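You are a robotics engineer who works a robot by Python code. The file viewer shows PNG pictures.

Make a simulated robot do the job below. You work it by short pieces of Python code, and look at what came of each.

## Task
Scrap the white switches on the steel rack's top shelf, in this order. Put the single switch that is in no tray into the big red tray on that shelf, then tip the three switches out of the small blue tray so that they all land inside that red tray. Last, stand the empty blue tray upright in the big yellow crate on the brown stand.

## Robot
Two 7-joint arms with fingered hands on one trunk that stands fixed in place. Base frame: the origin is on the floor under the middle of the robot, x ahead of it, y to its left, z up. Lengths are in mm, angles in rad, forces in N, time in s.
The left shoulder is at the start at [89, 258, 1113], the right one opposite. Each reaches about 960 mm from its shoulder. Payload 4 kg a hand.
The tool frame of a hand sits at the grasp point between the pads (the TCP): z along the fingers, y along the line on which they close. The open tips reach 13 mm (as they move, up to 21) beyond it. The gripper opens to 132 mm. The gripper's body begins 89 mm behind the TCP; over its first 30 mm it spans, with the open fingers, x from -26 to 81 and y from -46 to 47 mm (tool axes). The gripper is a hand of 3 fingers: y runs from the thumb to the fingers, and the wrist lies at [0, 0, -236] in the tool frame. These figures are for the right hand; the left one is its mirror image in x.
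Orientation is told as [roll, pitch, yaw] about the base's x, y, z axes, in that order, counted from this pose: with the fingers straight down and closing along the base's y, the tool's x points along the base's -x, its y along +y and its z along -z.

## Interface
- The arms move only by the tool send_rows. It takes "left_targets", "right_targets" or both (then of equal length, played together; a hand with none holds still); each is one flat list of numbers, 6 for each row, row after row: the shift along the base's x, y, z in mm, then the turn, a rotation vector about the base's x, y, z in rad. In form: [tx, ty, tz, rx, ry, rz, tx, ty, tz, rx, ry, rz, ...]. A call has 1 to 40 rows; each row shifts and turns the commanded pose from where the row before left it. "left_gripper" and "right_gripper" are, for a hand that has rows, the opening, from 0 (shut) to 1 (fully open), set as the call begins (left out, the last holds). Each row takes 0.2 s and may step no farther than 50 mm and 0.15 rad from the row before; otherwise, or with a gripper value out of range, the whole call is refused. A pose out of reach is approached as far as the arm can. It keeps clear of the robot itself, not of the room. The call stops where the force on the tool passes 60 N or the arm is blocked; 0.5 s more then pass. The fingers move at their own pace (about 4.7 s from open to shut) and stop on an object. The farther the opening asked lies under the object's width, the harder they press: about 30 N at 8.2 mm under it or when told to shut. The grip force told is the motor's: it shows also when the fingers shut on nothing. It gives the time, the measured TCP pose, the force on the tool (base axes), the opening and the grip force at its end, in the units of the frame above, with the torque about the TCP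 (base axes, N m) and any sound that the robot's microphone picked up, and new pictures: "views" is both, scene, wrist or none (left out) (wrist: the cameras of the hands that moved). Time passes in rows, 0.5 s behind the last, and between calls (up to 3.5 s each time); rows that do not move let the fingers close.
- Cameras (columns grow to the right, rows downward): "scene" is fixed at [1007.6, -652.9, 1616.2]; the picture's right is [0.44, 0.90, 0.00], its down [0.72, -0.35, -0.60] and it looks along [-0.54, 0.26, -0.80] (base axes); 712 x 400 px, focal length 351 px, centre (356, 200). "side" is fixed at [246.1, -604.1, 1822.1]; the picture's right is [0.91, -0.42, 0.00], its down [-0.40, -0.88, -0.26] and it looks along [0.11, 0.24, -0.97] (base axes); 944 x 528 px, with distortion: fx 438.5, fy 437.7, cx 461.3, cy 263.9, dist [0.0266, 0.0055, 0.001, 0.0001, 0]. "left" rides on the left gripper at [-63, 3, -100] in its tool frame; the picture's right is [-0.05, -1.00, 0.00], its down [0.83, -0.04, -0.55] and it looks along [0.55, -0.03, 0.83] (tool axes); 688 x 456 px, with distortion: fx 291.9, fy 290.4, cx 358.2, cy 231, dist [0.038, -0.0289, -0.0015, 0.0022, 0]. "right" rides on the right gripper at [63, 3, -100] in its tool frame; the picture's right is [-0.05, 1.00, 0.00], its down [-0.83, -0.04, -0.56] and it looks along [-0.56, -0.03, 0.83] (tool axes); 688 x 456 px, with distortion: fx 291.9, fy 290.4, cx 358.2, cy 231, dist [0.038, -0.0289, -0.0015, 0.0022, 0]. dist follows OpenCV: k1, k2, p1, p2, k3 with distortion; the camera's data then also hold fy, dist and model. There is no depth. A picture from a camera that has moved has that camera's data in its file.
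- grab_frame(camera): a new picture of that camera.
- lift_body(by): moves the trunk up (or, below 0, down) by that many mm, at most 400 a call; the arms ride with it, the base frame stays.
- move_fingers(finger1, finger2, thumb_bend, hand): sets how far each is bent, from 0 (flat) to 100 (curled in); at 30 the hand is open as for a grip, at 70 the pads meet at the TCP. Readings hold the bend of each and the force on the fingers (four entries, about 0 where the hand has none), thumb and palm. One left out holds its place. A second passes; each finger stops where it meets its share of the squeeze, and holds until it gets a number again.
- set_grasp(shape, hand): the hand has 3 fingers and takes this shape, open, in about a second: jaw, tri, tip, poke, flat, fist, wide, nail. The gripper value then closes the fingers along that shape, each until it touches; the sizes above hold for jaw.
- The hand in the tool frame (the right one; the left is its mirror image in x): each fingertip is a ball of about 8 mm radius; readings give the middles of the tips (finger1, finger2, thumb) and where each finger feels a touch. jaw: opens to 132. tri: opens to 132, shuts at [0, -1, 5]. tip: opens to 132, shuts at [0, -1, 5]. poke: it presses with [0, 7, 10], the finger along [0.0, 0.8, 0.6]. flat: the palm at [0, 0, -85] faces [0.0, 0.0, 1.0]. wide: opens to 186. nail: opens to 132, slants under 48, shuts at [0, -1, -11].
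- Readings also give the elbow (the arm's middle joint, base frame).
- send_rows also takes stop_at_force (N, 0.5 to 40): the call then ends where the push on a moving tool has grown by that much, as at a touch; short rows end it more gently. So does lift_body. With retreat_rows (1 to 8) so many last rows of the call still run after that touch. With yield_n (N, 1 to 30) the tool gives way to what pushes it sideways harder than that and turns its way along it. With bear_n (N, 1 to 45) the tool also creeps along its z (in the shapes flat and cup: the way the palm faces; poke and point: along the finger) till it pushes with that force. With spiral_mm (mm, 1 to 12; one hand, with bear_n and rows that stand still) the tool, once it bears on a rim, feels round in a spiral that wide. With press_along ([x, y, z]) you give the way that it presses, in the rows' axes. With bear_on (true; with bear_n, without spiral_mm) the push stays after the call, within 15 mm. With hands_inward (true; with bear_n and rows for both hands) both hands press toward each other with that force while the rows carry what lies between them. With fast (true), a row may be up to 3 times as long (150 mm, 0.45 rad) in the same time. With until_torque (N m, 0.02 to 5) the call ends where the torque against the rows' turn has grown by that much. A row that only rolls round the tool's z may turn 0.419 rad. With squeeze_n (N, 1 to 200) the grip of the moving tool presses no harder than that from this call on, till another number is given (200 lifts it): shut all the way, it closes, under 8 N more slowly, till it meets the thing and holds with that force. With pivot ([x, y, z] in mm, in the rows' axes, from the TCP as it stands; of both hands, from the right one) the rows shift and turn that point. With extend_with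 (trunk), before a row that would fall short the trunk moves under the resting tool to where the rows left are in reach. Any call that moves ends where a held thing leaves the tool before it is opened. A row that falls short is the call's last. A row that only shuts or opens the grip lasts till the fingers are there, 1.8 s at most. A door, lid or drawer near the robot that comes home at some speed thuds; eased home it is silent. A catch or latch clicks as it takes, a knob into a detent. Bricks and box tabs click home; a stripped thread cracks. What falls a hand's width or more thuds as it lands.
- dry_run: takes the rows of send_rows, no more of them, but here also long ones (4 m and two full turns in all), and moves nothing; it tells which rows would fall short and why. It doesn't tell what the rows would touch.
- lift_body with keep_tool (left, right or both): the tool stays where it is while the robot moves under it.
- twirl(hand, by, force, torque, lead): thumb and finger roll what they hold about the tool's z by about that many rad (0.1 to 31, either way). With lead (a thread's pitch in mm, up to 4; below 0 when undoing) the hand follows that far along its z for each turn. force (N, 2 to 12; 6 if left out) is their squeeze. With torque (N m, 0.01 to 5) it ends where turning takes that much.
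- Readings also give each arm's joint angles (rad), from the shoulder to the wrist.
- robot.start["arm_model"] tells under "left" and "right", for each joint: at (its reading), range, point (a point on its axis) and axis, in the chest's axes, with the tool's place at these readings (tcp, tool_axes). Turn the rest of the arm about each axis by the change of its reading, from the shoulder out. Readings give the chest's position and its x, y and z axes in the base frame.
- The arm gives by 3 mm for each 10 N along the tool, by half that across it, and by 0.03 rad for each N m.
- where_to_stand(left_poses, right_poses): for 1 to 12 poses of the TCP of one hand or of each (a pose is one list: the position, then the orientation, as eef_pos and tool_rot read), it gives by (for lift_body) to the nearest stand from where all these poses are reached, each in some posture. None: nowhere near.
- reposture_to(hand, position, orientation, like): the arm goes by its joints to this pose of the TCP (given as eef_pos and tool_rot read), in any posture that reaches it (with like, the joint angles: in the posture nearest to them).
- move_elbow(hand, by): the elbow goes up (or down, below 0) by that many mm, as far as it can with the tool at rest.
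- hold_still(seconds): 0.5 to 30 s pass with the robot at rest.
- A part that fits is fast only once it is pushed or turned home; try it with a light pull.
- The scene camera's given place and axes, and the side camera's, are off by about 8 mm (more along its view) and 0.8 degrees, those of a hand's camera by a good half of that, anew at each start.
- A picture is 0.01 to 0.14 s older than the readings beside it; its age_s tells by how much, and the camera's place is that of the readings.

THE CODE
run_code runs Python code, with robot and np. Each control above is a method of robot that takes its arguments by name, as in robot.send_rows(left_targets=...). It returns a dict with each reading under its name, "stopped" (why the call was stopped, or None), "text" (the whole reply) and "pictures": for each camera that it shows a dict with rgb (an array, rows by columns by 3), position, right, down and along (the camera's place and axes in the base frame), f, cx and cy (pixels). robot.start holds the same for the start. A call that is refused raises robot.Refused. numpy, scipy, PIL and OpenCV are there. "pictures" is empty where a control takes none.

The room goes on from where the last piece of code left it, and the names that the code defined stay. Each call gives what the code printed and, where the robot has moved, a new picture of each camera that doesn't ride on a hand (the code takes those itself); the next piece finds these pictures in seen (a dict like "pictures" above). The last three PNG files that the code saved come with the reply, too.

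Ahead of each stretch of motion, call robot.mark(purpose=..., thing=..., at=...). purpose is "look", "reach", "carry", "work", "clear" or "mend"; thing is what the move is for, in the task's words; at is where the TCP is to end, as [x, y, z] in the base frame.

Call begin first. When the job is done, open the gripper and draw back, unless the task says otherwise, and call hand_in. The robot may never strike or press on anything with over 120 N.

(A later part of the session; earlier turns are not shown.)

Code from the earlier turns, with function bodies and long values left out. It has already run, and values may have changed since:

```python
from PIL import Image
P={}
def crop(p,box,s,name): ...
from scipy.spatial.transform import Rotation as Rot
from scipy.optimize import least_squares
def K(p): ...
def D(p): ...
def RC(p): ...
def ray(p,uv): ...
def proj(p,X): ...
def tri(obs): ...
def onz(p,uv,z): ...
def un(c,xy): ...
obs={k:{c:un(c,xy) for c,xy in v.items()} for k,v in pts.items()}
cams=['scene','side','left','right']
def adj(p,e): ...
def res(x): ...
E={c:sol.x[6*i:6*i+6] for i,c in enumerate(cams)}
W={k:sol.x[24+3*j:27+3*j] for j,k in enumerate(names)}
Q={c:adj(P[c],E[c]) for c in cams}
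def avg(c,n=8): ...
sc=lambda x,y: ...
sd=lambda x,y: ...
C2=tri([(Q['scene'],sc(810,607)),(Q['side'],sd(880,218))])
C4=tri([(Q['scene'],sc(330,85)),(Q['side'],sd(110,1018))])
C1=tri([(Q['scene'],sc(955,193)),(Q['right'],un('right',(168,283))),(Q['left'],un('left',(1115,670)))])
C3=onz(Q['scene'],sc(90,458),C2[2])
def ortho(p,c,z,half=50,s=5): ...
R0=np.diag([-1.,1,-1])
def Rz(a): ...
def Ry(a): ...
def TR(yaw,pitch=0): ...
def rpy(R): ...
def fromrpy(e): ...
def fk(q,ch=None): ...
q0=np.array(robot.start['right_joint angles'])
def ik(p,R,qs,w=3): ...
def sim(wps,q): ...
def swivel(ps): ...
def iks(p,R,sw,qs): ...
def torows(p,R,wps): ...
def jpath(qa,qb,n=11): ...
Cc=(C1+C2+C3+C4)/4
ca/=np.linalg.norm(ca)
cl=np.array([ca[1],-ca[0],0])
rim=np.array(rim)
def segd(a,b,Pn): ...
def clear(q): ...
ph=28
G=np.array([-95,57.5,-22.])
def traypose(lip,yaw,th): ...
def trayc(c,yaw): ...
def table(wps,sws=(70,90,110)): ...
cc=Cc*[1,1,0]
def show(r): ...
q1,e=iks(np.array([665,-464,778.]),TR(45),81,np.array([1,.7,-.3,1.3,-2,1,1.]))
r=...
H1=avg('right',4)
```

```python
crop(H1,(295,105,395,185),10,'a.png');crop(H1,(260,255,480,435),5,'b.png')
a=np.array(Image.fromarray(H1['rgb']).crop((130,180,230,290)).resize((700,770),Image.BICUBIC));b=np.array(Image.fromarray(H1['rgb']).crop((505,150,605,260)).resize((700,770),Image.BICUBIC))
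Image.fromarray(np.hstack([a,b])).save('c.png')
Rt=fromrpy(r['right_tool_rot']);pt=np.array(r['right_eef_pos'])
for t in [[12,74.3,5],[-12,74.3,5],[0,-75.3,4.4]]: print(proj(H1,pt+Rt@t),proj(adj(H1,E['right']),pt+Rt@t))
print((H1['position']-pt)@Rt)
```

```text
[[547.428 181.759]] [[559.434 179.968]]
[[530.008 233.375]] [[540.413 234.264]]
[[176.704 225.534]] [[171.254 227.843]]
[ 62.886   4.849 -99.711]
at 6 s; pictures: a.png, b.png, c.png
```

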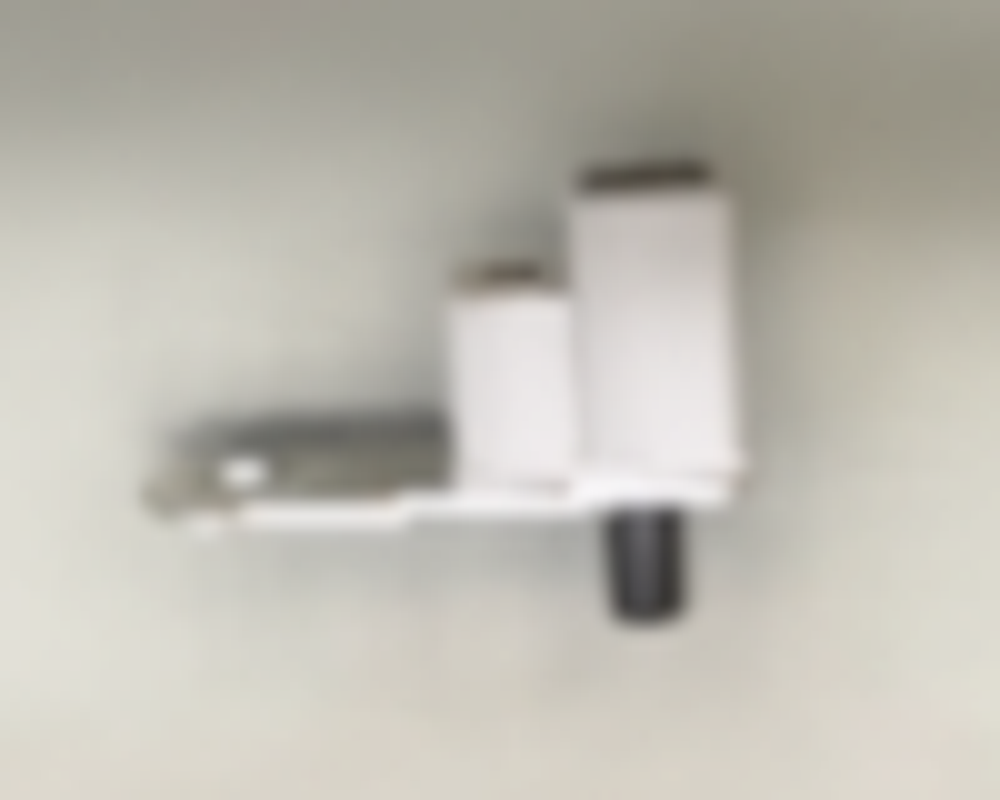

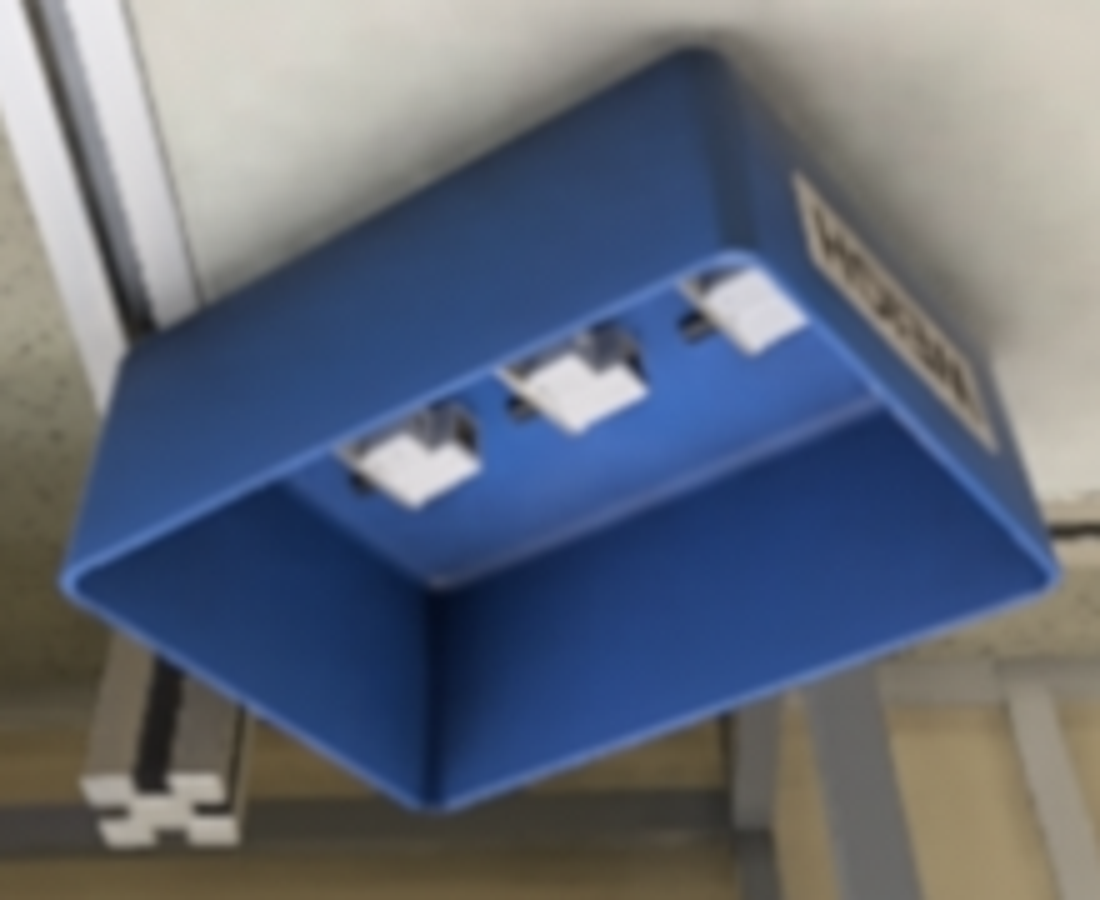

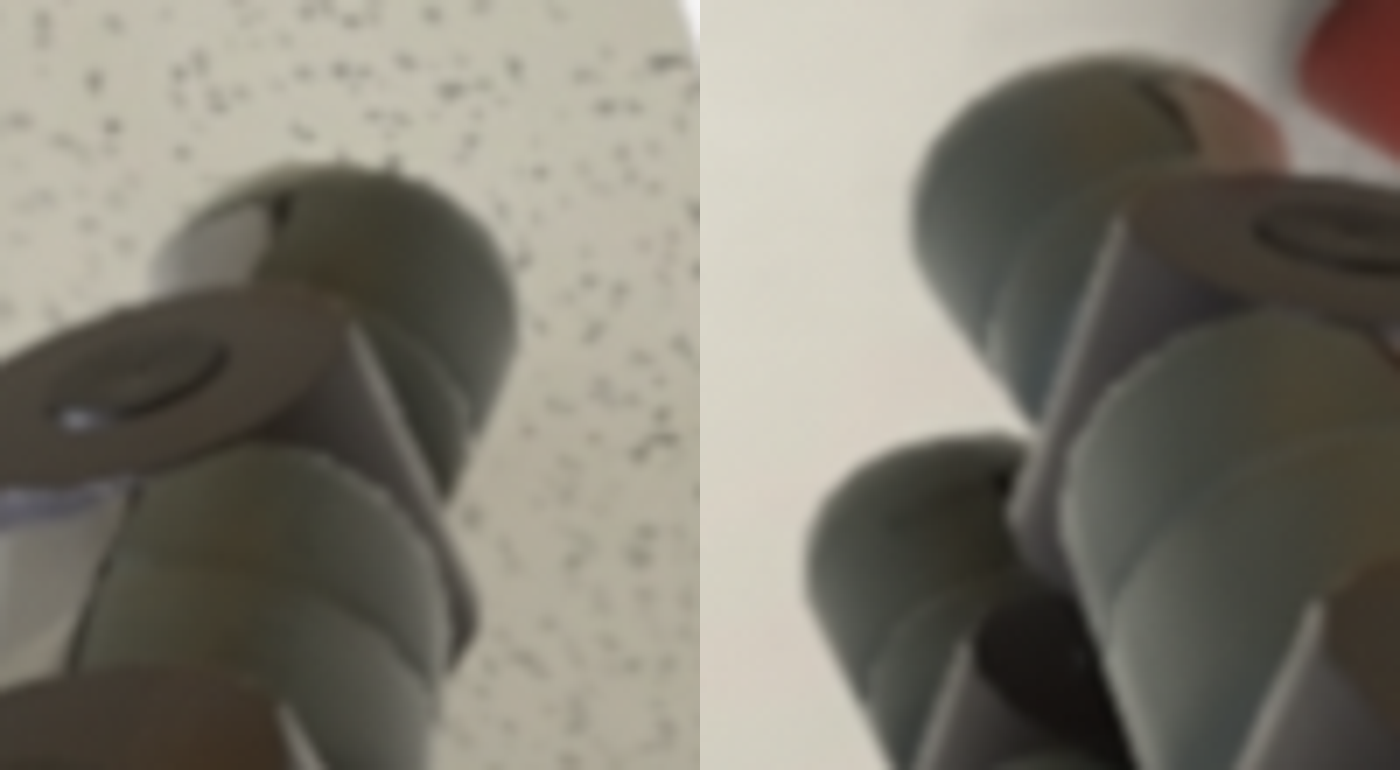

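```python
TC=dict(H1);TC['position']=np.array([63,3,-100.]);M=R0.T@RC(P['right']);TC['right'],TC['down'],TC['along']=M.T;print(M.T, (Rt.T@RC(H1)).T)
V=dict(P);V['H1']=H1;V['TC']=TC
cof=lambda v: v if v in cams else 'right'
hb=lambda x,y:np.array((260+x/5-.5,255+y/5-.5));ha=lambda x,y:np.array((295+x/10-.5,105+y/10-.5))
obs['B1']['H1']=hb(738,253);obs['B2']['H1']=hb(1055,580);obs['B3']['H1']=hb(432,810);obs['B4']['H1']=hb(66,586);obs['PC']['H1']=hb(163,810)
obs['Sk']['H1']=ha(648,562);obs['S']['H1']=ha(610,375)
obs['R3b']['H1']=np.array([591.,159.5])
lc=lambda x,y:np.array((586+x/12-.5,-8+(y-528)/12-.5))
obs['Sa']={'H1':ha(728,185),'left':lc(248,938)}   # top corner at the body's back
obs['Sab']={'H1':ha(712,158),'left':lc(186,930)}  # under it
obs['Sb']={'H1':ha(740,475),'left':lc(203,803)}
obs['B1b']={'H1':hb(697,46),'right':un('right',(418,787)),'side':un('side',(776,494))}
obs['Sk']['left']=lc(210,700);obs['Sk']['scene']=np.array([341+333/12-.5,269+291/12-.5])
tips=[([12,74.3,5],(560.6,179.8)),([-12,74.3,5],(542.2,231.4)),([0,-75.3,4.4],(178.2,224.2))]
def bundle():
    global E,W,Q
    names=list(obs)
    def res(x):
        r=[];e={c:x[6*i:6*i+6] for i,c in enumerate(cams)}
        Q={v:adj(V[v],e[cof(v)]) for v in V}
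        for i,c in enumerate(cams):
            s=1 if i<2 else .6
            r+=list(e[c][:3]/(np.array([5,5,8])*s))+list(e[c][3:]/(0.009*s))
        for j,k in enumerate(names):
            X=x[24+3*j:27+3*j]
            for c,uv in obs[k].items(): r+=list((proj(Q[c],X)[0]-uv)/(0.6 if c in('scene','side') else 1.0))
        for t,uv in tips: r+=list((proj(Q['TC'],t)[0]-uv)/1.5)
        return np.array(r)
    x0=np.concatenate([E[c] for c in cams]+[tri([(V[c],uv) for c,uv in obs[k].items()]) for k in names])
    sol=least_squares(res,x0,x_scale='jac',loss='soft_l1');print(sol.cost,sol.fun[-6:]*1.5)
    E={c:sol.x[6*i:6*i+6] for i,c in enumerate(cams)};print(E)
    W={k:sol.x[24+3*j:27+3*j] for j,k in enumerate(names)}
    Q={v:adj(V[v],E[cof(v)]) for v in V}
    for k in W: print(k,W[k].round(1),{c:np.round(proj(Q[c],W[k])[0]-uv,1).tolist() for c,uv in obs[k].items()})
bundle()
for n,xy in dict(a=(728,185),b=(572,197),c=(570,290),d=(450,300),e=(455,490),f=(740,475),g=(735,503),h=(240,520)).items(): print(n,onz(Q['H1'],ha(*xy),W['Sa'][2]))
```

```text
[[-0.049  0.999  0.   ]
 [-0.831 -0.041 -0.554]
 [-0.553 -0.027  0.832]] [[-0.052  0.999  0.002]
 [-0.83  -0.042 -0.556]
 [-0.555 -0.031  0.831]]
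20.54612062130135 [ 0.272 -1.258 -0.515  0.619  0.019  0.68 ]
{'scene': array([-0.588, -3.088,  2.422,  0.   , -0.004, -0.009]), 'side': array([ 0.001,  0.944,  1.516, -0.003, -0.004, -0.002]), 'left': array([-0.161,  1.775, -3.742,  0.   ,  0.01 ,  0.   ]), 'right': array([-1.216,  0.623,  3.716,  0.001, -0.001,  0.004])}
R1 [ 340.5 -157.9  761.5] {'scene': [0.0, -0.4], 'side': [-0.4, 0.4], 'right': [0.1, 0.4], 'left': [0.1, -0.9]}
R2 [ 482.7 -104.8  761.6] {'scene': [-0.3, 0.4], 'side': [0.1, -0.4], 'right': [0.3, -0.4], 'left': [0.3, -0.1]}
R3 [ 563.6 -324.   760.6] {'scene': [0.1, -0.4], 'side': [0.3, 0.5], 'right': [-0.0, 0.3], 'left': [-0.5, -0.1]}
R4 [ 420.4 -377.7  760.9] {'scene': [-0.6, 0.3], 'right': [0.0, 0.9], 'left': [-1.1, 1.0]}
B1 [ 725.8 -358.8  717. ] {'scene': [-0.8, -0.0], 'side': [1.4, -1.0], 'right': [1.1, 0.3], 'H1': [0.2, -0.6]}
B2 [ 750.6 -243.5  714.8] {'scene': [-0.1, 0.4], 'side': [0.1, 0.1], 'right': [0.4, -0.1], 'H1': [0.3, 0.1]}
B3 [ 902.5 -273.   714.8] {'scene': [0.3, -0.1], 'side': [-0.1, 0.2], 'right': [-0.4, 0.1], 'H1': [-0.0, -0.0]}
B4 [ 880.4 -385.7  714.3] {'scene': [1.6, -0.9], 'side': [0.1, -0.0], 'right': [-0.5, -0.2], 'H1': [-0.6, -0.4]}
PA [ 272.5 -173.7  716.8] {'scene': [0.0, 0.5], 'side': [0.1, -0.0], 'left': [-0.3, 1.5]}
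PB [528.1  80.5 716.6] {'scene': [0.5, 0.1], 'side': [-0.0, -0.0], 'left': [0.3, 0.3]}
PC [ 933.6 -324.3  719.8] {'scene': [-0.2, 0.2], 'side': [-0.0, 0.0], 'right': [-0.0, -0.0], 'H1': [0.3, 0.2]}
PD [ 681.1 -579.2  718. ] {'scene': [-0.1, -0.0], 'side': [0.1, -0.5], 'right': [-0.7, -0.4]}
S [ 667.4 -464.1  669. ] {'scene': [-0.1, -0.0], 'side': [-0.5, 0.2], 'right': [0.5, 0.2], 'left': [0.4, -1.6], 'H1': [0.2, -0.2]}
Sk [ 676.5 -452.7  668. ] {'scene': [0.2, -0.0], 'side': [-0.5, 0.0], 'right': [-0.4, -0.5], 'left': [0.3, -0.1], 'H1': [-0.1, 0.2]}
R3b [ 563.9 -321.9  661.6] {'scene': [0.0, -0.3], 'left': [0.1, 0.5], 'H1': [-0.3, 0.1]}
Sa [ 652.4 -466.9  670.8] {'H1': [-0.1, 0.1], 'left': [-0.1, 0.2]}
Sab [ 653.7 -466.7  658.7] {'H1': [0.0, -0.0], 'left': [0.0, -0.1]}
Sb [ 665.9 -453.2  672.5] {'H1': [0.1, -0.1], 'left': [0.1, -0.2]}
B1b [ 730.5 -353.8  660.3] {'H1': [-0.1, 0.4], 'right': [-0.2, -0.6], 'side': [-0.1, 0.1]}
a [ 652.366 -466.864  670.769]
b [ 659.882 -474.218  670.769]
c [ 664.618 -470.307  670.769]
d [ 670.587 -476.047  670.769]
e [ 680.65  -467.311  670.769]
f [ 666.397 -452.807  670.769]
g [ 668.131 -451.692  670.769]
h [ 692.581 -477.466  670.769]
at 6 s; pictures: none, as the robot has not moved
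```

```python
cmd=[np.array([665,-464,778.]),TR(45)]
def ease(n,a=.3):
    t=(np.arange(n)+.5)/n;v=np.minimum(1,np.minimum(t,1-t)/a);s=np.cumsum(v);return s/s[-1]
def line(p1,R1,n,start=None):
    p,R=start or cmd;rv=Rot.from_matrix(R1@R.T).as_rotvec();p1=np.array(p1,float)
    return [(p+(p1-p)*s,Rot.from_rotvec(rv*s).as_matrix()@R) for s in ease(n)]
def play(wps,**kw):
    global cmd,r
    r=robot.send_rows(right_targets=torows(cmd[0],cmd[1],wps),**kw)
    if r['stopped']: cmd=[np.array(r['right_eef_pos']),fromrpy(r['right_tool_rot'])]
    else: cmd=[np.array(wps[-1][0],float),wps[-1][1]]
    show(r);print('  cmd',cmd[0],rpy(cmd[1]));return r
play(line((666.7,-466.5,702),TR(45),15),right_gripper=0.265)
H2=avg('right',4);crop(H2,(230,90,500,300),4,'r.png')
```

```text
stopped None
  clock 11.3
  right_eef_pos [667.0, -464.9, 700.9]
  right_tool_rot [0.001, -0.005, 0.78]
  right_ft_force [-0.6, -0.2, 0.2]
  right_wrist_torque [0.0, 0.0, 0.02]
  right_opening 34.0
  right_grasp_force 0.1
  right_bend [60.0, 60.0, 60.0]
  right_finger forces [0.0, 0.1, 0.0, 0.0, 0.0, 0.0]
  right_fingertips [[12.0, 24.4, 4.8], [-12.0, 25.5, 5.3], [-0.1, -27.5, 4.6]]
  right_joint angles [1.302, 0.909, -1.15, 0.977, -1.827, 1.4, 0.813]
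  right_elbow [299.8, -508.4, 1010.6]
  chest position [56.8, -2.8, 1121.3]
  * right joints allow a turn about the tool's z of [2.094, -3.665]
  cmd [ 666.7 -466.5  702. ] [0.    0.    0.785]
at 11 s; pictures: scene, side, r.png
```

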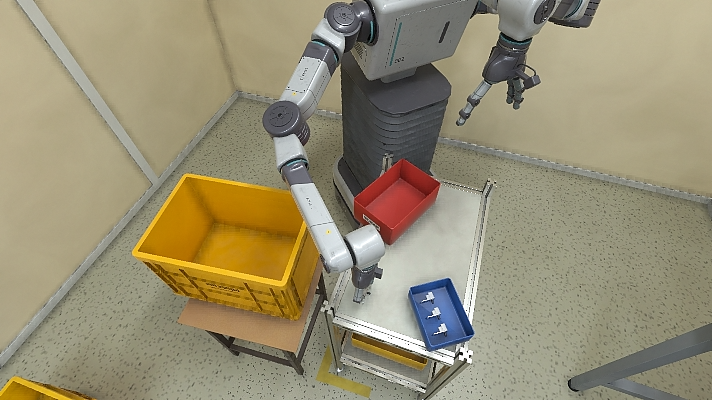

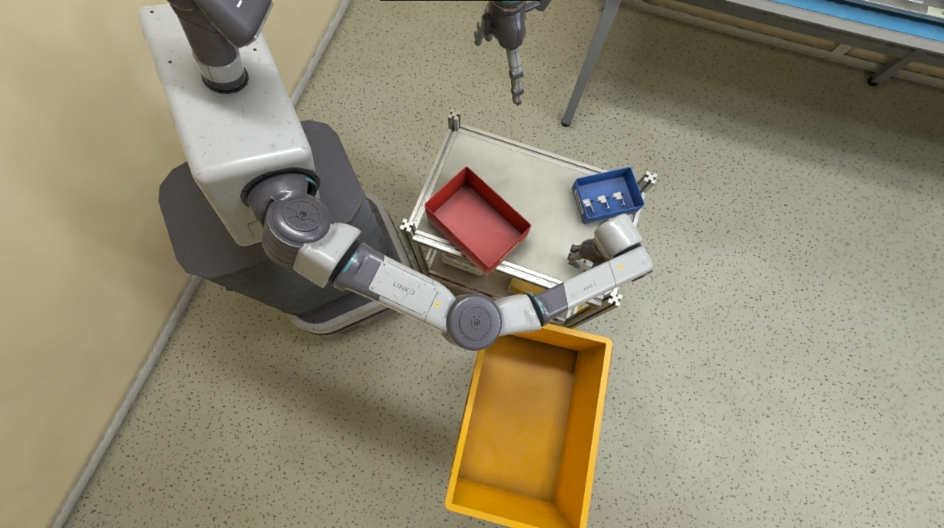

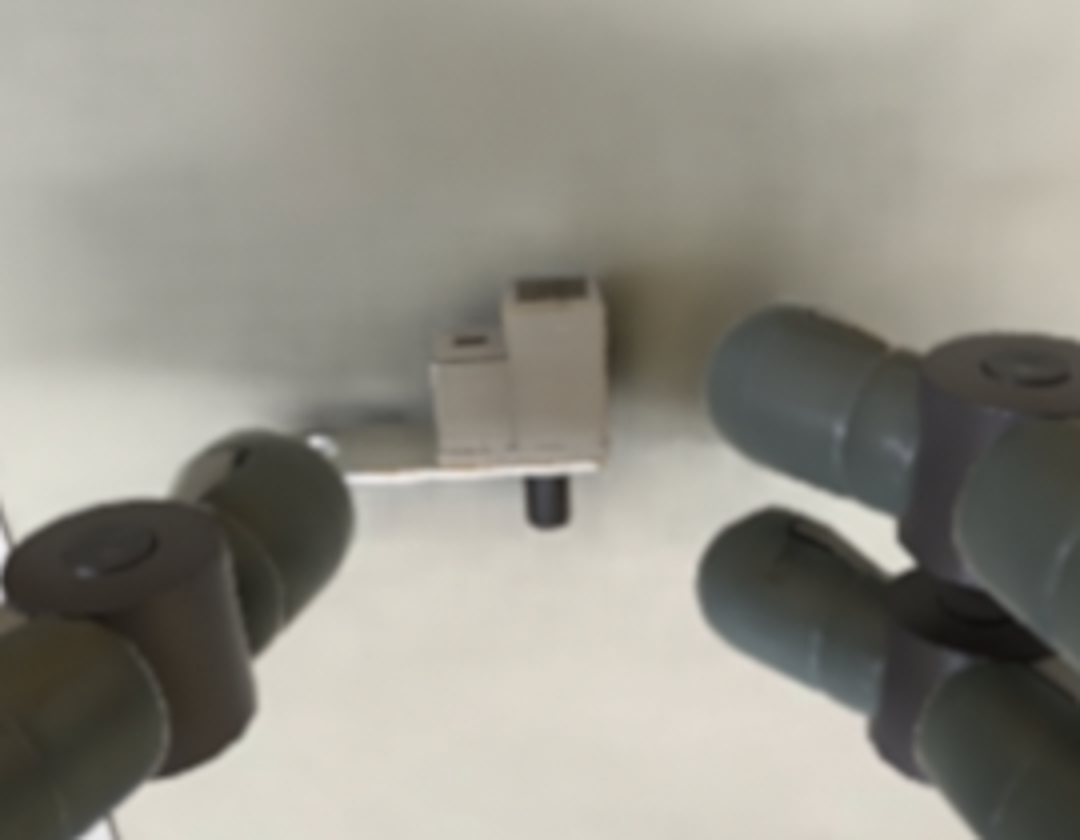

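```python
V['H2']=H2;h2=lambda x,y:np.array((230+x/4-.5,90+y/4-.5))
obs['Sa']['H2']=h2(604,305);obs['Sab']['H2']=h2(594,275);obs['Sk']['H2']=h2(548,497);obs['Sb']['H2']=h2(607,447)
obs['Sd']={'H1':ha(450,300),'H2':h2(432,364)}
bundle()
Rt=RC(H2)@RC(TC).T;pt=H2['position']-Rt@TC['position'];print(pt)
for n,xy in dict(a=(604,305),b=(503,310),d=(432,364),e=(438,465),g=(600,470),h=(350,484)).items(): print(n,(onz(Q['H2'],h2(*xy),W['Sa'][2])-pt)@Rt)
print('pin',(onz(Q['H2'],h2(320,437),W['Sa'][2]-5)-pt)@Rt)
for t in r['right_fingertips']: print((proj(Q['TC'],t)[0]+.5-[230,90])*4)
```

```text
23.881077408805723 [ 0.242 -0.798 -0.653  1.031  0.086  0.261]
{'scene': array([-0.537, -3.502,  3.983, -0.001, -0.004, -0.01 ]), 'side': array([ 0.201,  0.938,  2.416, -0.003, -0.004, -0.003]), 'left': array([-0.192,  1.758, -3.119,  0.   ,  0.012,  0.   ]), 'right': array([-0.867,  0.431,  3.645, -0.   , -0.003,  0.001])}
R1 [ 340.5 -159.1  761. ] {'scene': [-0.0, -0.4], 'side': [-0.5, 0.4], 'right': [0.1, 0.4], 'left': [0.1, -0.9]}
R2 [ 482.5 -105.8  761.1] {'scene': [-0.3, 0.4], 'side': [0.1, -0.4], 'right': [0.3, -0.4], 'left': [0.3, -0.1]}
R3 [ 563.7 -324.7  760.7] {'scene': [0.1, -0.4], 'side': [0.3, 0.5], 'right': [-0.1, 0.3], 'left': [-0.5, -0.1]}
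R4 [ 420.6 -378.4  761. ] {'scene': [-0.6, 0.3], 'right': [0.0, 1.0], 'left': [-1.3, 1.0]}
B1 [ 725.5 -359.1  717.6] {'scene': [-0.8, -0.1], 'side': [1.3, -1.0], 'right': [1.3, 0.2], 'H1': [0.1, -0.6]}
B2 [ 750.2 -244.1  715.3] {'scene': [-0.1, 0.4], 'side': [0.1, 0.2], 'right': [0.5, -0.1], 'H1': [0.2, 0.1]}
B3 [ 901.9 -273.4  715.8] {'scene': [0.3, -0.2], 'side': [-0.1, 0.2], 'right': [-0.3, 0.1], 'H1': [-0.1, -0.1]}
B4 [ 879.9 -385.9  715.3] {'scene': [1.7, -1.0], 'side': [0.1, -0.1], 'right': [-0.4, -0.2], 'H1': [-0.8, -0.4]}
PA [ 272.7 -175.   716.6] {'scene': [0.0, 0.5], 'side': [0.1, -0.0], 'left': [-0.3, 1.4]}
PB [527.7  79.4 716.4] {'scene': [0.5, 0.2], 'side': [-0.0, -0.0], 'left': [0.3, 0.4]}
PC [ 933.  -324.6  720.8] {'scene': [-0.1, 0.2], 'side': [-0.0, 0.0], 'right': [0.1, -0.0], 'H1': [0.2, 0.2]}
PD [ 681.5 -579.4  718.9] {'scene': [-0.1, -0.0], 'side': [0.1, -0.5], 'right': [-0.5, -0.4]}
S [ 667.5 -464.4  669.9] {'scene': [-0.1, -0.1], 'side': [-0.6, 0.1], 'right': [0.7, 0.1], 'left': [0.3, -1.5], 'H1': [0.0, -0.2]}
Sk [ 677.  -453.3  668.8] {'scene': [0.2, 0.1], 'side': [-0.3, -0.0], 'right': [-0.3, -0.3], 'left': [0.6, -0.2], 'H1': [-0.9, 0.4], 'H2': [0.7, -0.3]}
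R3b [ 564.2 -322.7  661.9] {'scene': [0.1, -0.2], 'left': [0.1, 0.4], 'H1': [-0.2, 0.1]}
Sa [ 652.9 -467.1  672. ] {'H1': [-0.5, 0.6], 'left': [0.1, 0.1], 'H2': [0.3, -0.4]}
Sab [ 654.  -466.9  660. ] {'H1': [-0.1, 0.3], 'left': [0.1, -0.0], 'H2': [0.1, -0.2]}
Sb [ 666.1 -453.9  672. ] {'H1': [-0.5, -0.9], 'left': [-0.3, -0.1], 'H2': [0.2, 0.5]}
B1b [ 730.2 -354.6  661.4] {'H1': [-0.1, 0.4], 'right': [-0.1, -0.5], 'side': [-0.1, 0.1]}
Sd [ 670.9 -477.2  673.4] {'H1': [-1.5, 0.0], 'H2': [0.7, -0.0]}
[ 667.736 -465.778  701.512]
a [11.481  9.259 29.468]
b [11.499 -2.178 29.461]
d [  5.318 -10.835  29.486]
e [ -8.148 -11.338  29.552]
g [-9.896  8.589 29.574]
h [-10.286 -22.532  29.556]
pin [ -6.085 -26.379  34.533]
[779.888 386.922]
[772.577 589.919]
[259.337 520.273]
at 11 s; pictures: none, as the robot has not moved
```

```python
play(line(cmd[0]*[1,1,0]+[-1.8,-1.8,674.3],TR(45),8),stop_at_force=4)
robot.mark(purpose='reach',thing='single white switch',at=[float(x) for x in cmd[0]])
if r['right_eef_pos'][2]<677.5:
    play([tuple(cmd)]*5,right_gripper=0,squeeze_n=10)
H3=avg('right',2);crop(H3,(230,90,500,300),4,'r.png')
```

```text
stopped None
  clock 13.1
  right_eef_pos [665.3, -467.3, 674.9]
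  right_tool_rot [0.001, -0.005, 0.78]
  right_ft_force [-0.9, 0.2, -0.2]
  right_wrist_torque [-0.01, 0.02, 0.03]
  right_opening 34.0
  right_grasp_force 0.0
  right_bend [60.0, 60.0, 60.0]
  right_finger forces [0.0, 0.1, 0.1, 0.1, 0.0, 0.0]
  right_fingertips [[12.0, 24.4, 4.8], [-12.0, 25.5, 5.3], [-0.1, -27.5, 4.6]]
  right_joint angles [1.267, 0.892, -1.155, 0.944, -1.827, 1.354, 0.799]
  right_elbow [298.3, -505.1, 999.7]
  chest position [56.8, -2.8, 1121.3]
  * right joints allow a turn about the tool's z of [2.269, -3.665]
  cmd [ 664.9 -468.3  674.3] [0.    0.    0.785]
stopped None
  clock 15.3
  right_eef_pos [665.2, -467.4, 675.3]
  right_tool_rot [0.001, -0.005, 0.78]
  right_ft_force [-0.3, 0.1, -0.7]
  right_wrist_torque [0.02, -0.03, 0.01]
  right_opening 15.1
  right_grasp_force 10.3
  right_bend [69.0, 65.0, 66.0]
  right_finger forces [1.7, 7.2, 0.0, 0.1, 8.1, 0.1]
  right_fingertips [[12.1, 10.8, 4.7], [-12.1, 16.1, 5.0], [0.4, -13.7, 3.0]]
  right_joint angles [1.267, 0.892, -1.155, 0.944, -1.827, 1.354, 0.799]
  right_elbow [298.3, -505.1, 999.7]
  chest position [56.7, -2.7, 1121.3]
  * left_mean force [0.1, 0.03, 0.24]
  * right_mean force [-0.14, 0.04, 0.09]
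  * right_touch [[5.1, 9.2, 3.8], [-10.5, 10.7, 5.0], [-2.2, -9.2, 2.6]]
  * right joints allow a turn about the tool's z of [2.269, -3.665]
  cmd [ 664.9 -468.3  674.3] [0.    0.    0.785]
at 15 s; pictures: scene, side, r.png
```

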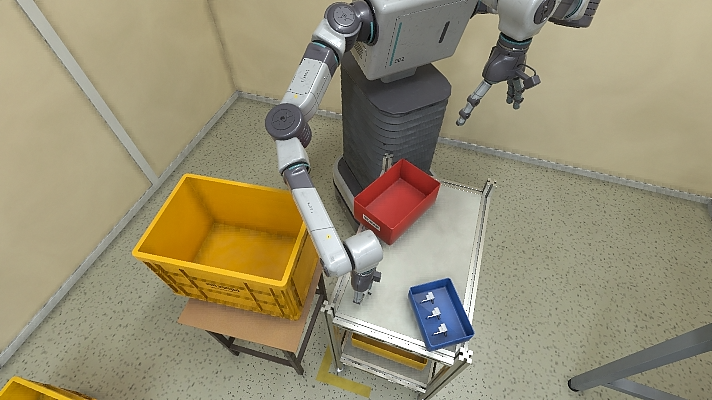

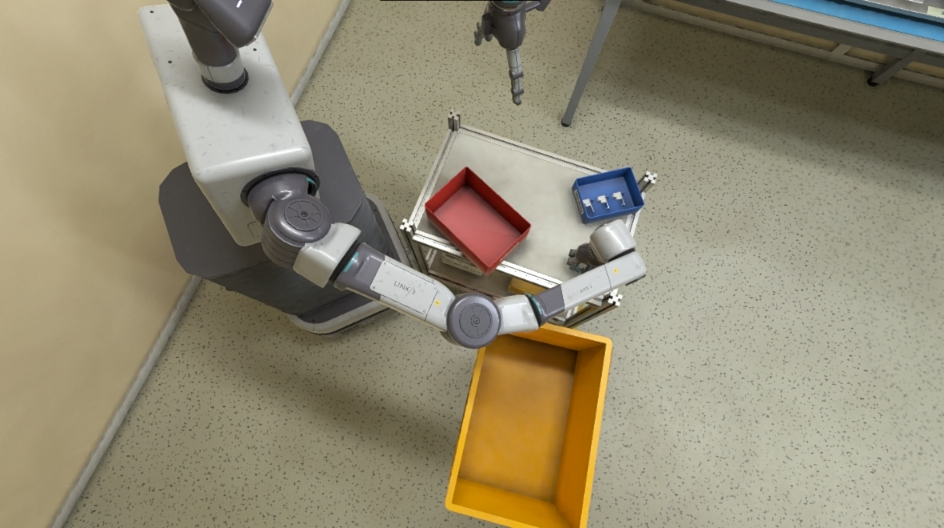

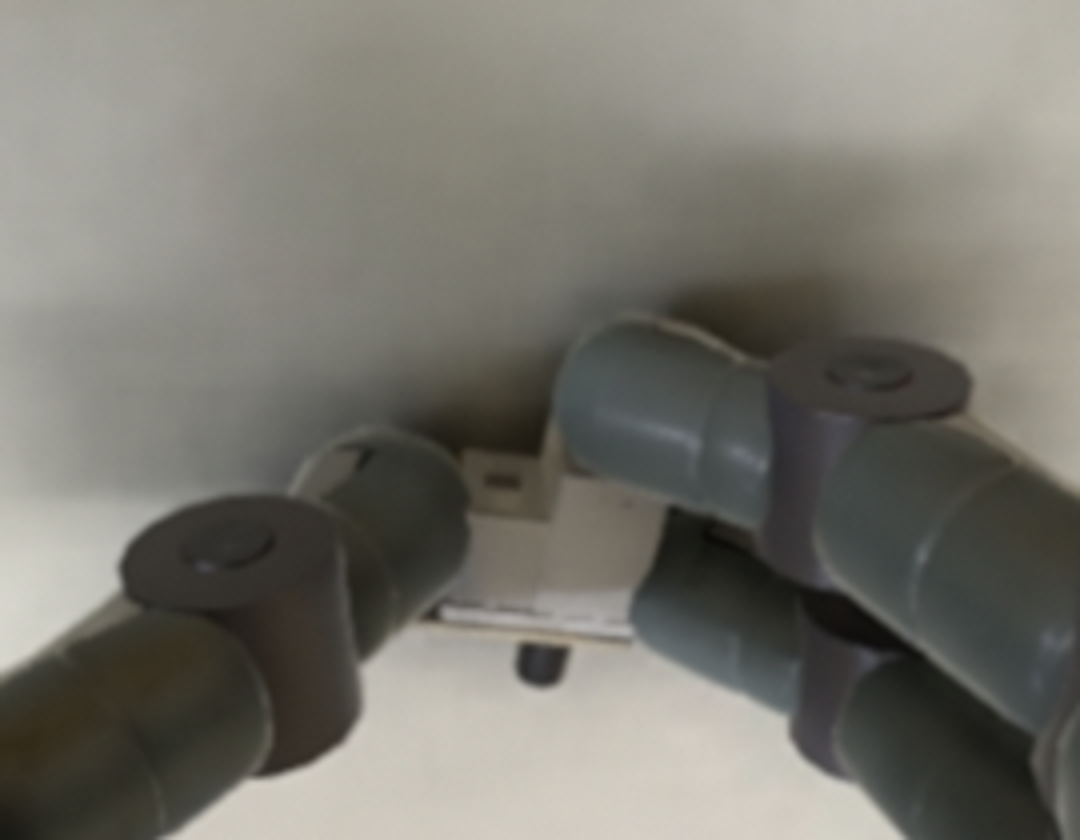

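```python
RCn=(W['R1']+W['R2']+W['R3']+W['R4'])/4;rl=W['R4']-W['R1']+W['R3']-W['R2'];rl[2]=0;rl/=np.linalg.norm(rl);ra=np.array([-rl[1],rl[0],0]);print(RCn,rl,ra)
drop=RCn*[1,1,0]+rl*12+[0,0,679]
robot.mark(purpose='carry',thing='single white switch',at=[float(x) for x in drop])
play([(cmd[0]+[0,0,z],cmd[1]) for z in (4,12,22,32)])
H3=avg('right',2);crop(H3,(230,90,500,300),4,'r.png')
```

```text
[ 451.854 -242.01   760.952] [ 0.345 -0.938  0.   ] [0.938 0.345 0.   ]
stopped None
  clock 16.6
  right_eef_pos [663.7, -469.3, 707.0]
  right_tool_rot [0.0, -0.007, 0.78]
  right_ft_force [-0.3, -0.3, -0.1]
  right_wrist_torque [0.0, 0.03, 0.01]
  right_opening 15.1
  right_grasp_force 10.3
  right_bend [69.0, 65.0, 66.0]
  right_finger forces [1.6, 7.4, 0.1, 0.1, 8.3, 0.1]
  right_fingertips [[12.1, 10.8, 4.7], [-12.1, 16.1, 5.0], [0.4, -13.7, 3.0]]
  right_joint angles [1.3, 0.929, -1.145, 1.002, -1.824, 1.408, 0.819]
  right_elbow [295.1, -511.8, 1014.9]
  chest position [56.6, -2.8, 1121.3]
  * right_touch [[5.1, 8.5, 4.3], [-10.2, 10.6, 5.5], [-2.2, -9.2, 3.1]]
  * right joints allow a turn about the tool's z of [2.094, -3.665]
  cmd [ 664.9 -468.3  706.3] [0.    0.    0.785]
at 17 s; pictures: scene, side, r.png
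```

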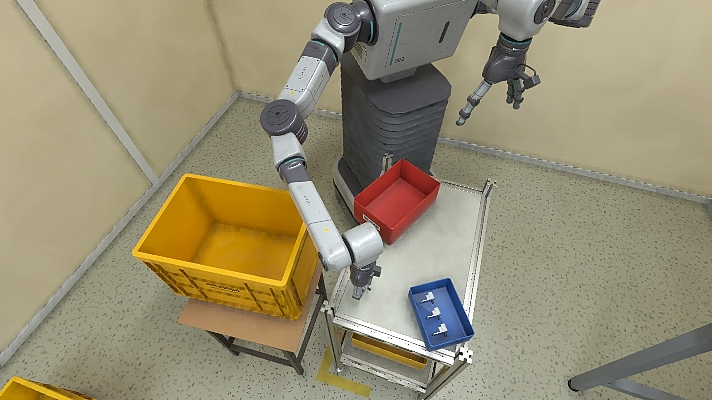

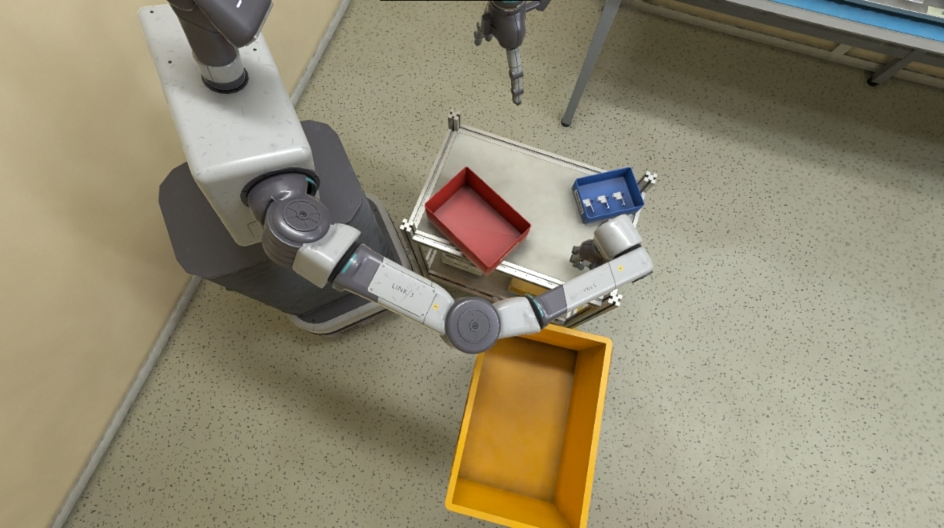

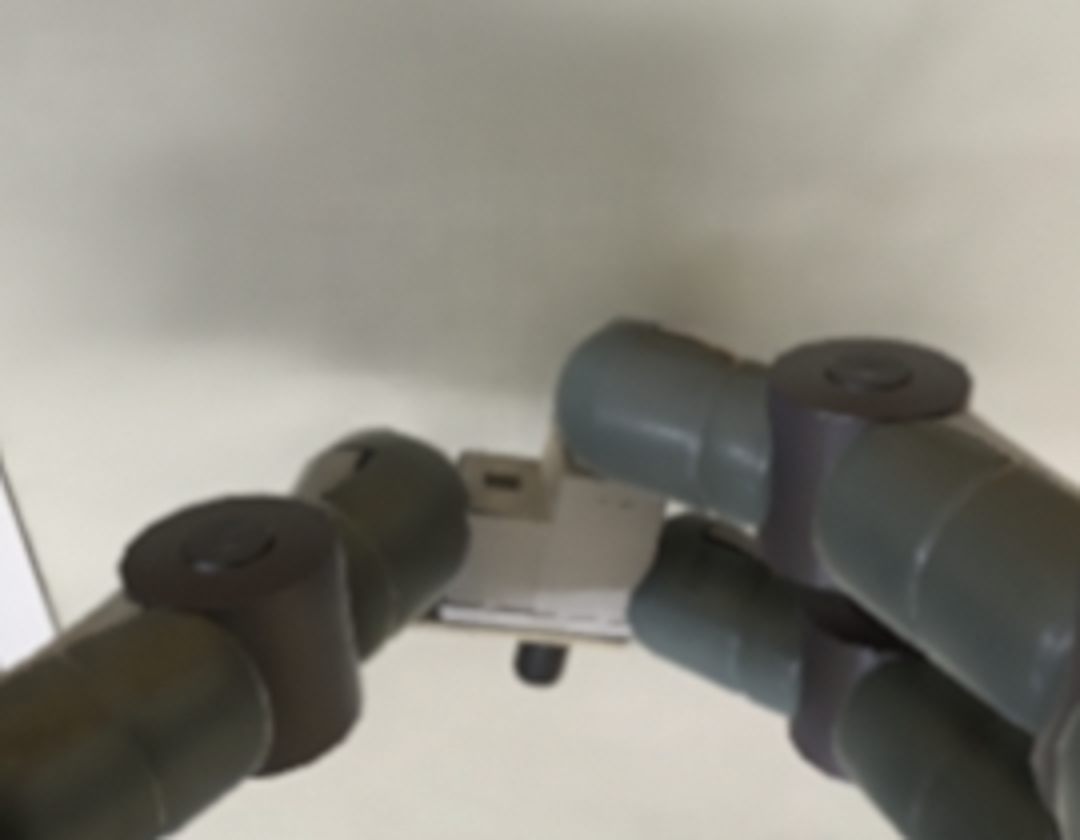

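```python
from scipy.interpolate import BSpline
def spline(ctrl,f,n,k=2,a=.25,wr=200):
    c=np.array(ctrl,float);m=len(c);t=np.r_[[0]*k,np.linspace(0,1,m-k+1),[1]*k];B=BSpline(t,c,k)
    u=np.linspace(0,1,400);ps=[f(B(x)) for x in u]
    d=[0]+[np.hypot(np.linalg.norm(b[0]-a_[0]),wr*Rot.from_matrix(b[1]@a_[1].T).magnitude()) for a_,b in zip(ps,ps[1:])]
    s=np.cumsum(d);return [f(B(x)) for x in np.interp(ease(n,a)*s[-1],s,u)]
def steps(w):
    x=np.array(torows(cmd[0],cmd[1],w)).reshape(-1,6);return np.linalg.norm(x[:,:3],axis=1).max(),np.linalg.norm(x[:,3:],axis=1).max()
fy=lambda v:(v[:3],TR(v[3]))
w=spline([[*cmd[0],45],[650,-452,812,50],[drop[0],drop[1],818,108],[drop[0],drop[1],740,110],[drop[0],drop[1],692,110]],fy,22)
print(steps(w));print(np.array([x[0] for x in w]).round().T)
d=robot.dry_run(right_targets=torows(cmd[0],cmd[1],w));print(d['text'])
if 'would fall short' not in d['text']:
    play(w)
    H3=avg('right',2);crop(H3,(0,0,688,456),2,'r.png')
```

```text
(np.float64(29.5887282592474), np.float64(0.09301059408740817))
[[ 664.  663.  660.  655.  645.  631.  615.  598.  581.  563.  545.  528.  510.  492.  475.  460.  456.  456.  456.  456.  456.  456.]
 [-468. -466. -463. -457. -447. -433. -416. -399. -381. -363. -345. -327. -308. -291. -273. -257. -253. -253. -253. -253. -253. -253.]
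 [ 709.  717.  730.  747.  767.  785.  798.  806.  812.  814.  815.  815.  814.  811.  805.  792.  763.  738.  718.  703.  695.  692.]]
every row is in reach
right fingertips at the last pose, as now bent (base frame): [[450.0, -268.0, 688.0], [437.0, -247.0, 687.0], [470.0, -248.0, 689.0]]
stopped None
  clock 21.3
  right_eef_pos [454.9, -253.7, 691.9]
  right_tool_rot [0.006, 0.0, 1.915]
  right_ft_force [0.9, 0.6, 0.1]
  right_wrist_torque [-0.05, 0.01, 0.05]
  right_opening 12.8
  right_grasp_force 10.5
  right_bend [69.0, 65.0, 66.0]
  right_finger forces [1.3, 7.8, 0.1, 0.1, 8.3, 0.0]
  right_fingertips [[12.0, 9.7, 3.9], [-12.1, 16.1, 5.0], [0.1, -14.8, 3.7]]
  right_joint angles [1.166, 1.107, -1.299, 1.957, -1.95, 1.393, 0.501]
  right_elbow [237.0, -549.4, 1010.1]
  chest position [54.4, -2.1, 1119.3]
  * right_touch [[5.2, 9.2, 4.7], [-9.7, 10.3, 5.3], [-3.1, -9.9, 2.6]]
  * right joints allow a turn about the tool's z of [2.618, -3.491]
  cmd [ 455.999 -253.271  692.   ] [0.   0.   1.92]
at 21 s; pictures: scene, side, r.png
```

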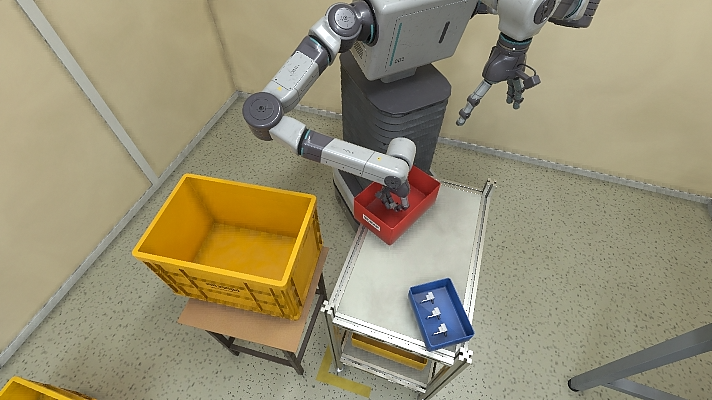

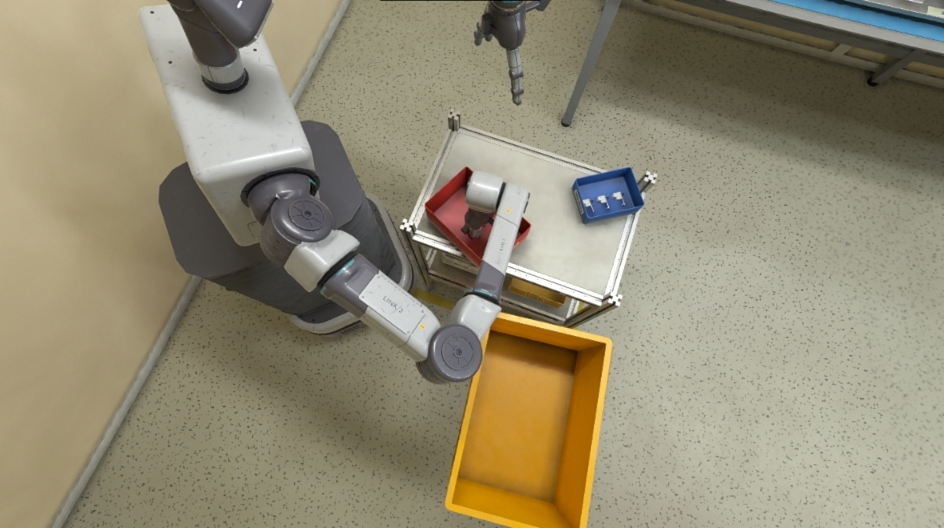

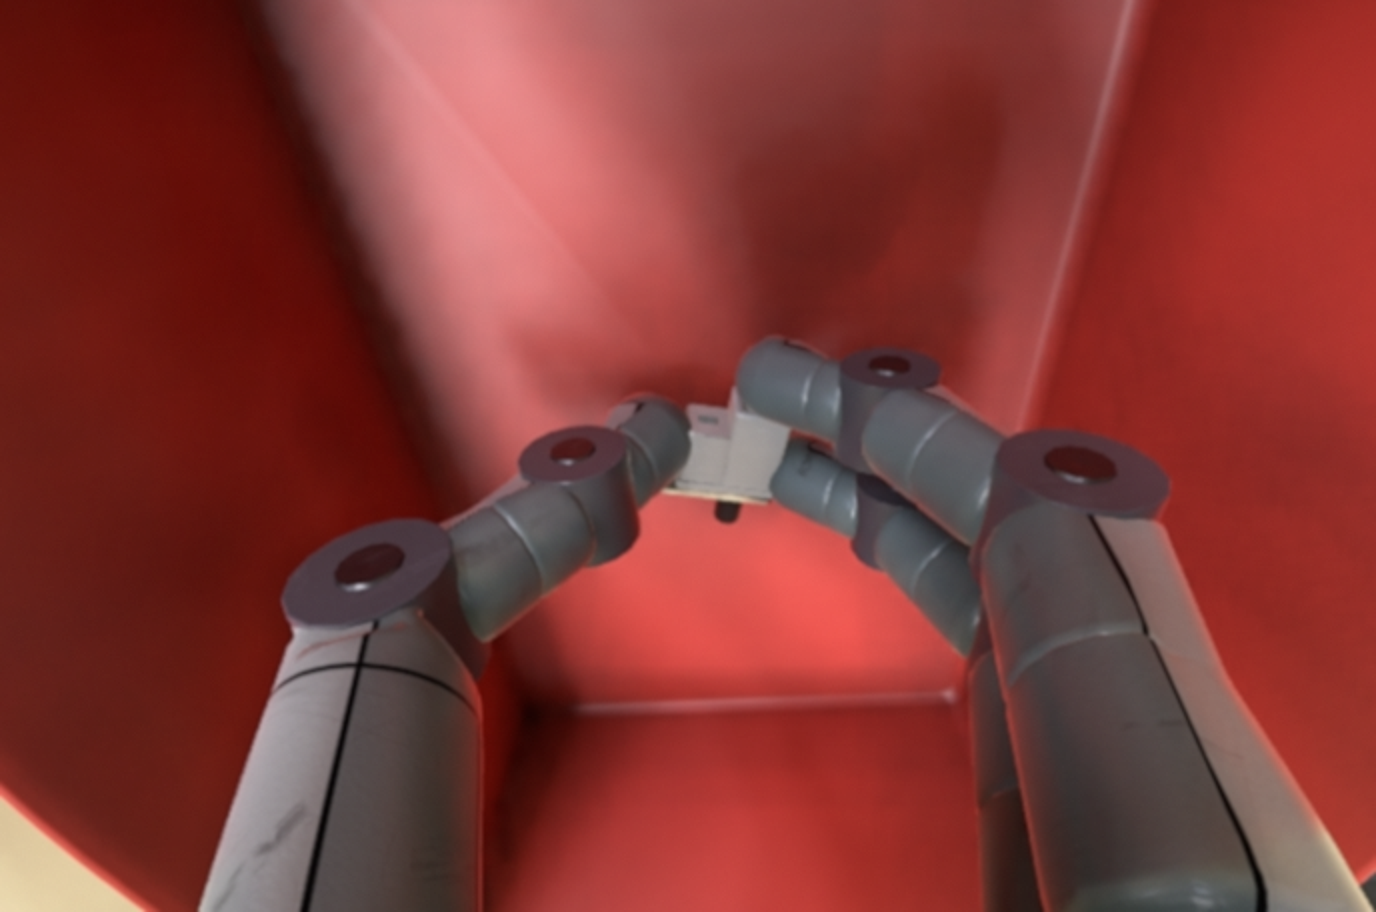

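```python
play(line(cmd[0]*[1,1,0]+[0,0,678],cmd[1],5),stop_at_force=3.5)
robot.mark(purpose='clear',thing='single white switch',at=[float(cmd[0][0]),float(cmd[0][1]),720.])
play([tuple(cmd)]*4+[(cmd[0]+[0,0,z],cmd[1]) for z in (5,15,28,42)],right_gripper=0.3)
H3=avg('right',2);crop(H3,(0,0,688,456),2,'r.png')
```

```text
stopped None
  clock 23.3
  right_eef_pos [455.0, -253.1, 678.8]
  right_tool_rot [0.006, -0.002, 1.916]
  right_ft_force [0.8, 0.7, -0.1]
  right_wrist_torque [0.03, -0.03, 0.01]
  right_opening 14.7
  right_grasp_force 9.8
  right_bend [68.0, 66.0, 66.0]
  right_finger forces [0.7, 8.5, 0.1, 0.0, 9.7, 0.0]
  right_fingertips [[12.4, 12.9, 3.7], [-11.9, 15.1, 3.7], [0.1, -14.8, 3.7]]
  right_joint angles [1.147, 1.093, -1.307, 1.932, -1.969, 1.368, 0.496]
  right_elbow [239.7, -545.1, 1002.9]
  chest position [54.2, -2.0, 1119.4]
  * right_touch [[4.9, 11.6, 4.1], [-10.1, 10.6, 4.0], [-1.4, -10.7, 2.8]]
  * right joints allow a turn about the tool's z of [2.618, -3.491]
  cmd [ 455.999 -253.271  678.   ] [0.   0.   1.92]
stopped None
  clock 26.8
  right_eef_pos [457.9, -253.8, 722.2]
  right_tool_rot [0.002, -0.002, 1.918]
  right_ft_force [-0.2, 0.4, 0.5]
  right_wrist_torque [0.01, 0.05, 0.02]
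  right_opening 40.4
  right_grasp_force 0.1
  right_bend [58.0, 58.0, 58.0]
  right_finger forces [0.1, 0.0, 0.0, 0.1, 0.0, 0.0]
  right_fingertips [[11.9, 28.0, 4.9], [-12.5, 27.1, 4.2], [0.3, -29.4, 4.8]]
  right_joint angles [1.216, 1.126, -1.293, 1.986, -1.908, 1.429, 0.499]
  right_elbow [238.0, -550.7, 1025.2]
  chest position [54.9, -3.3, 1122.0]
  * right joints allow a turn about the tool's z of [2.443, -3.491]
  cmd [ 455.999 -253.271  720.   ] [0.   0.   1.92]
at 27 s; pictures: scene, side, r.png
```

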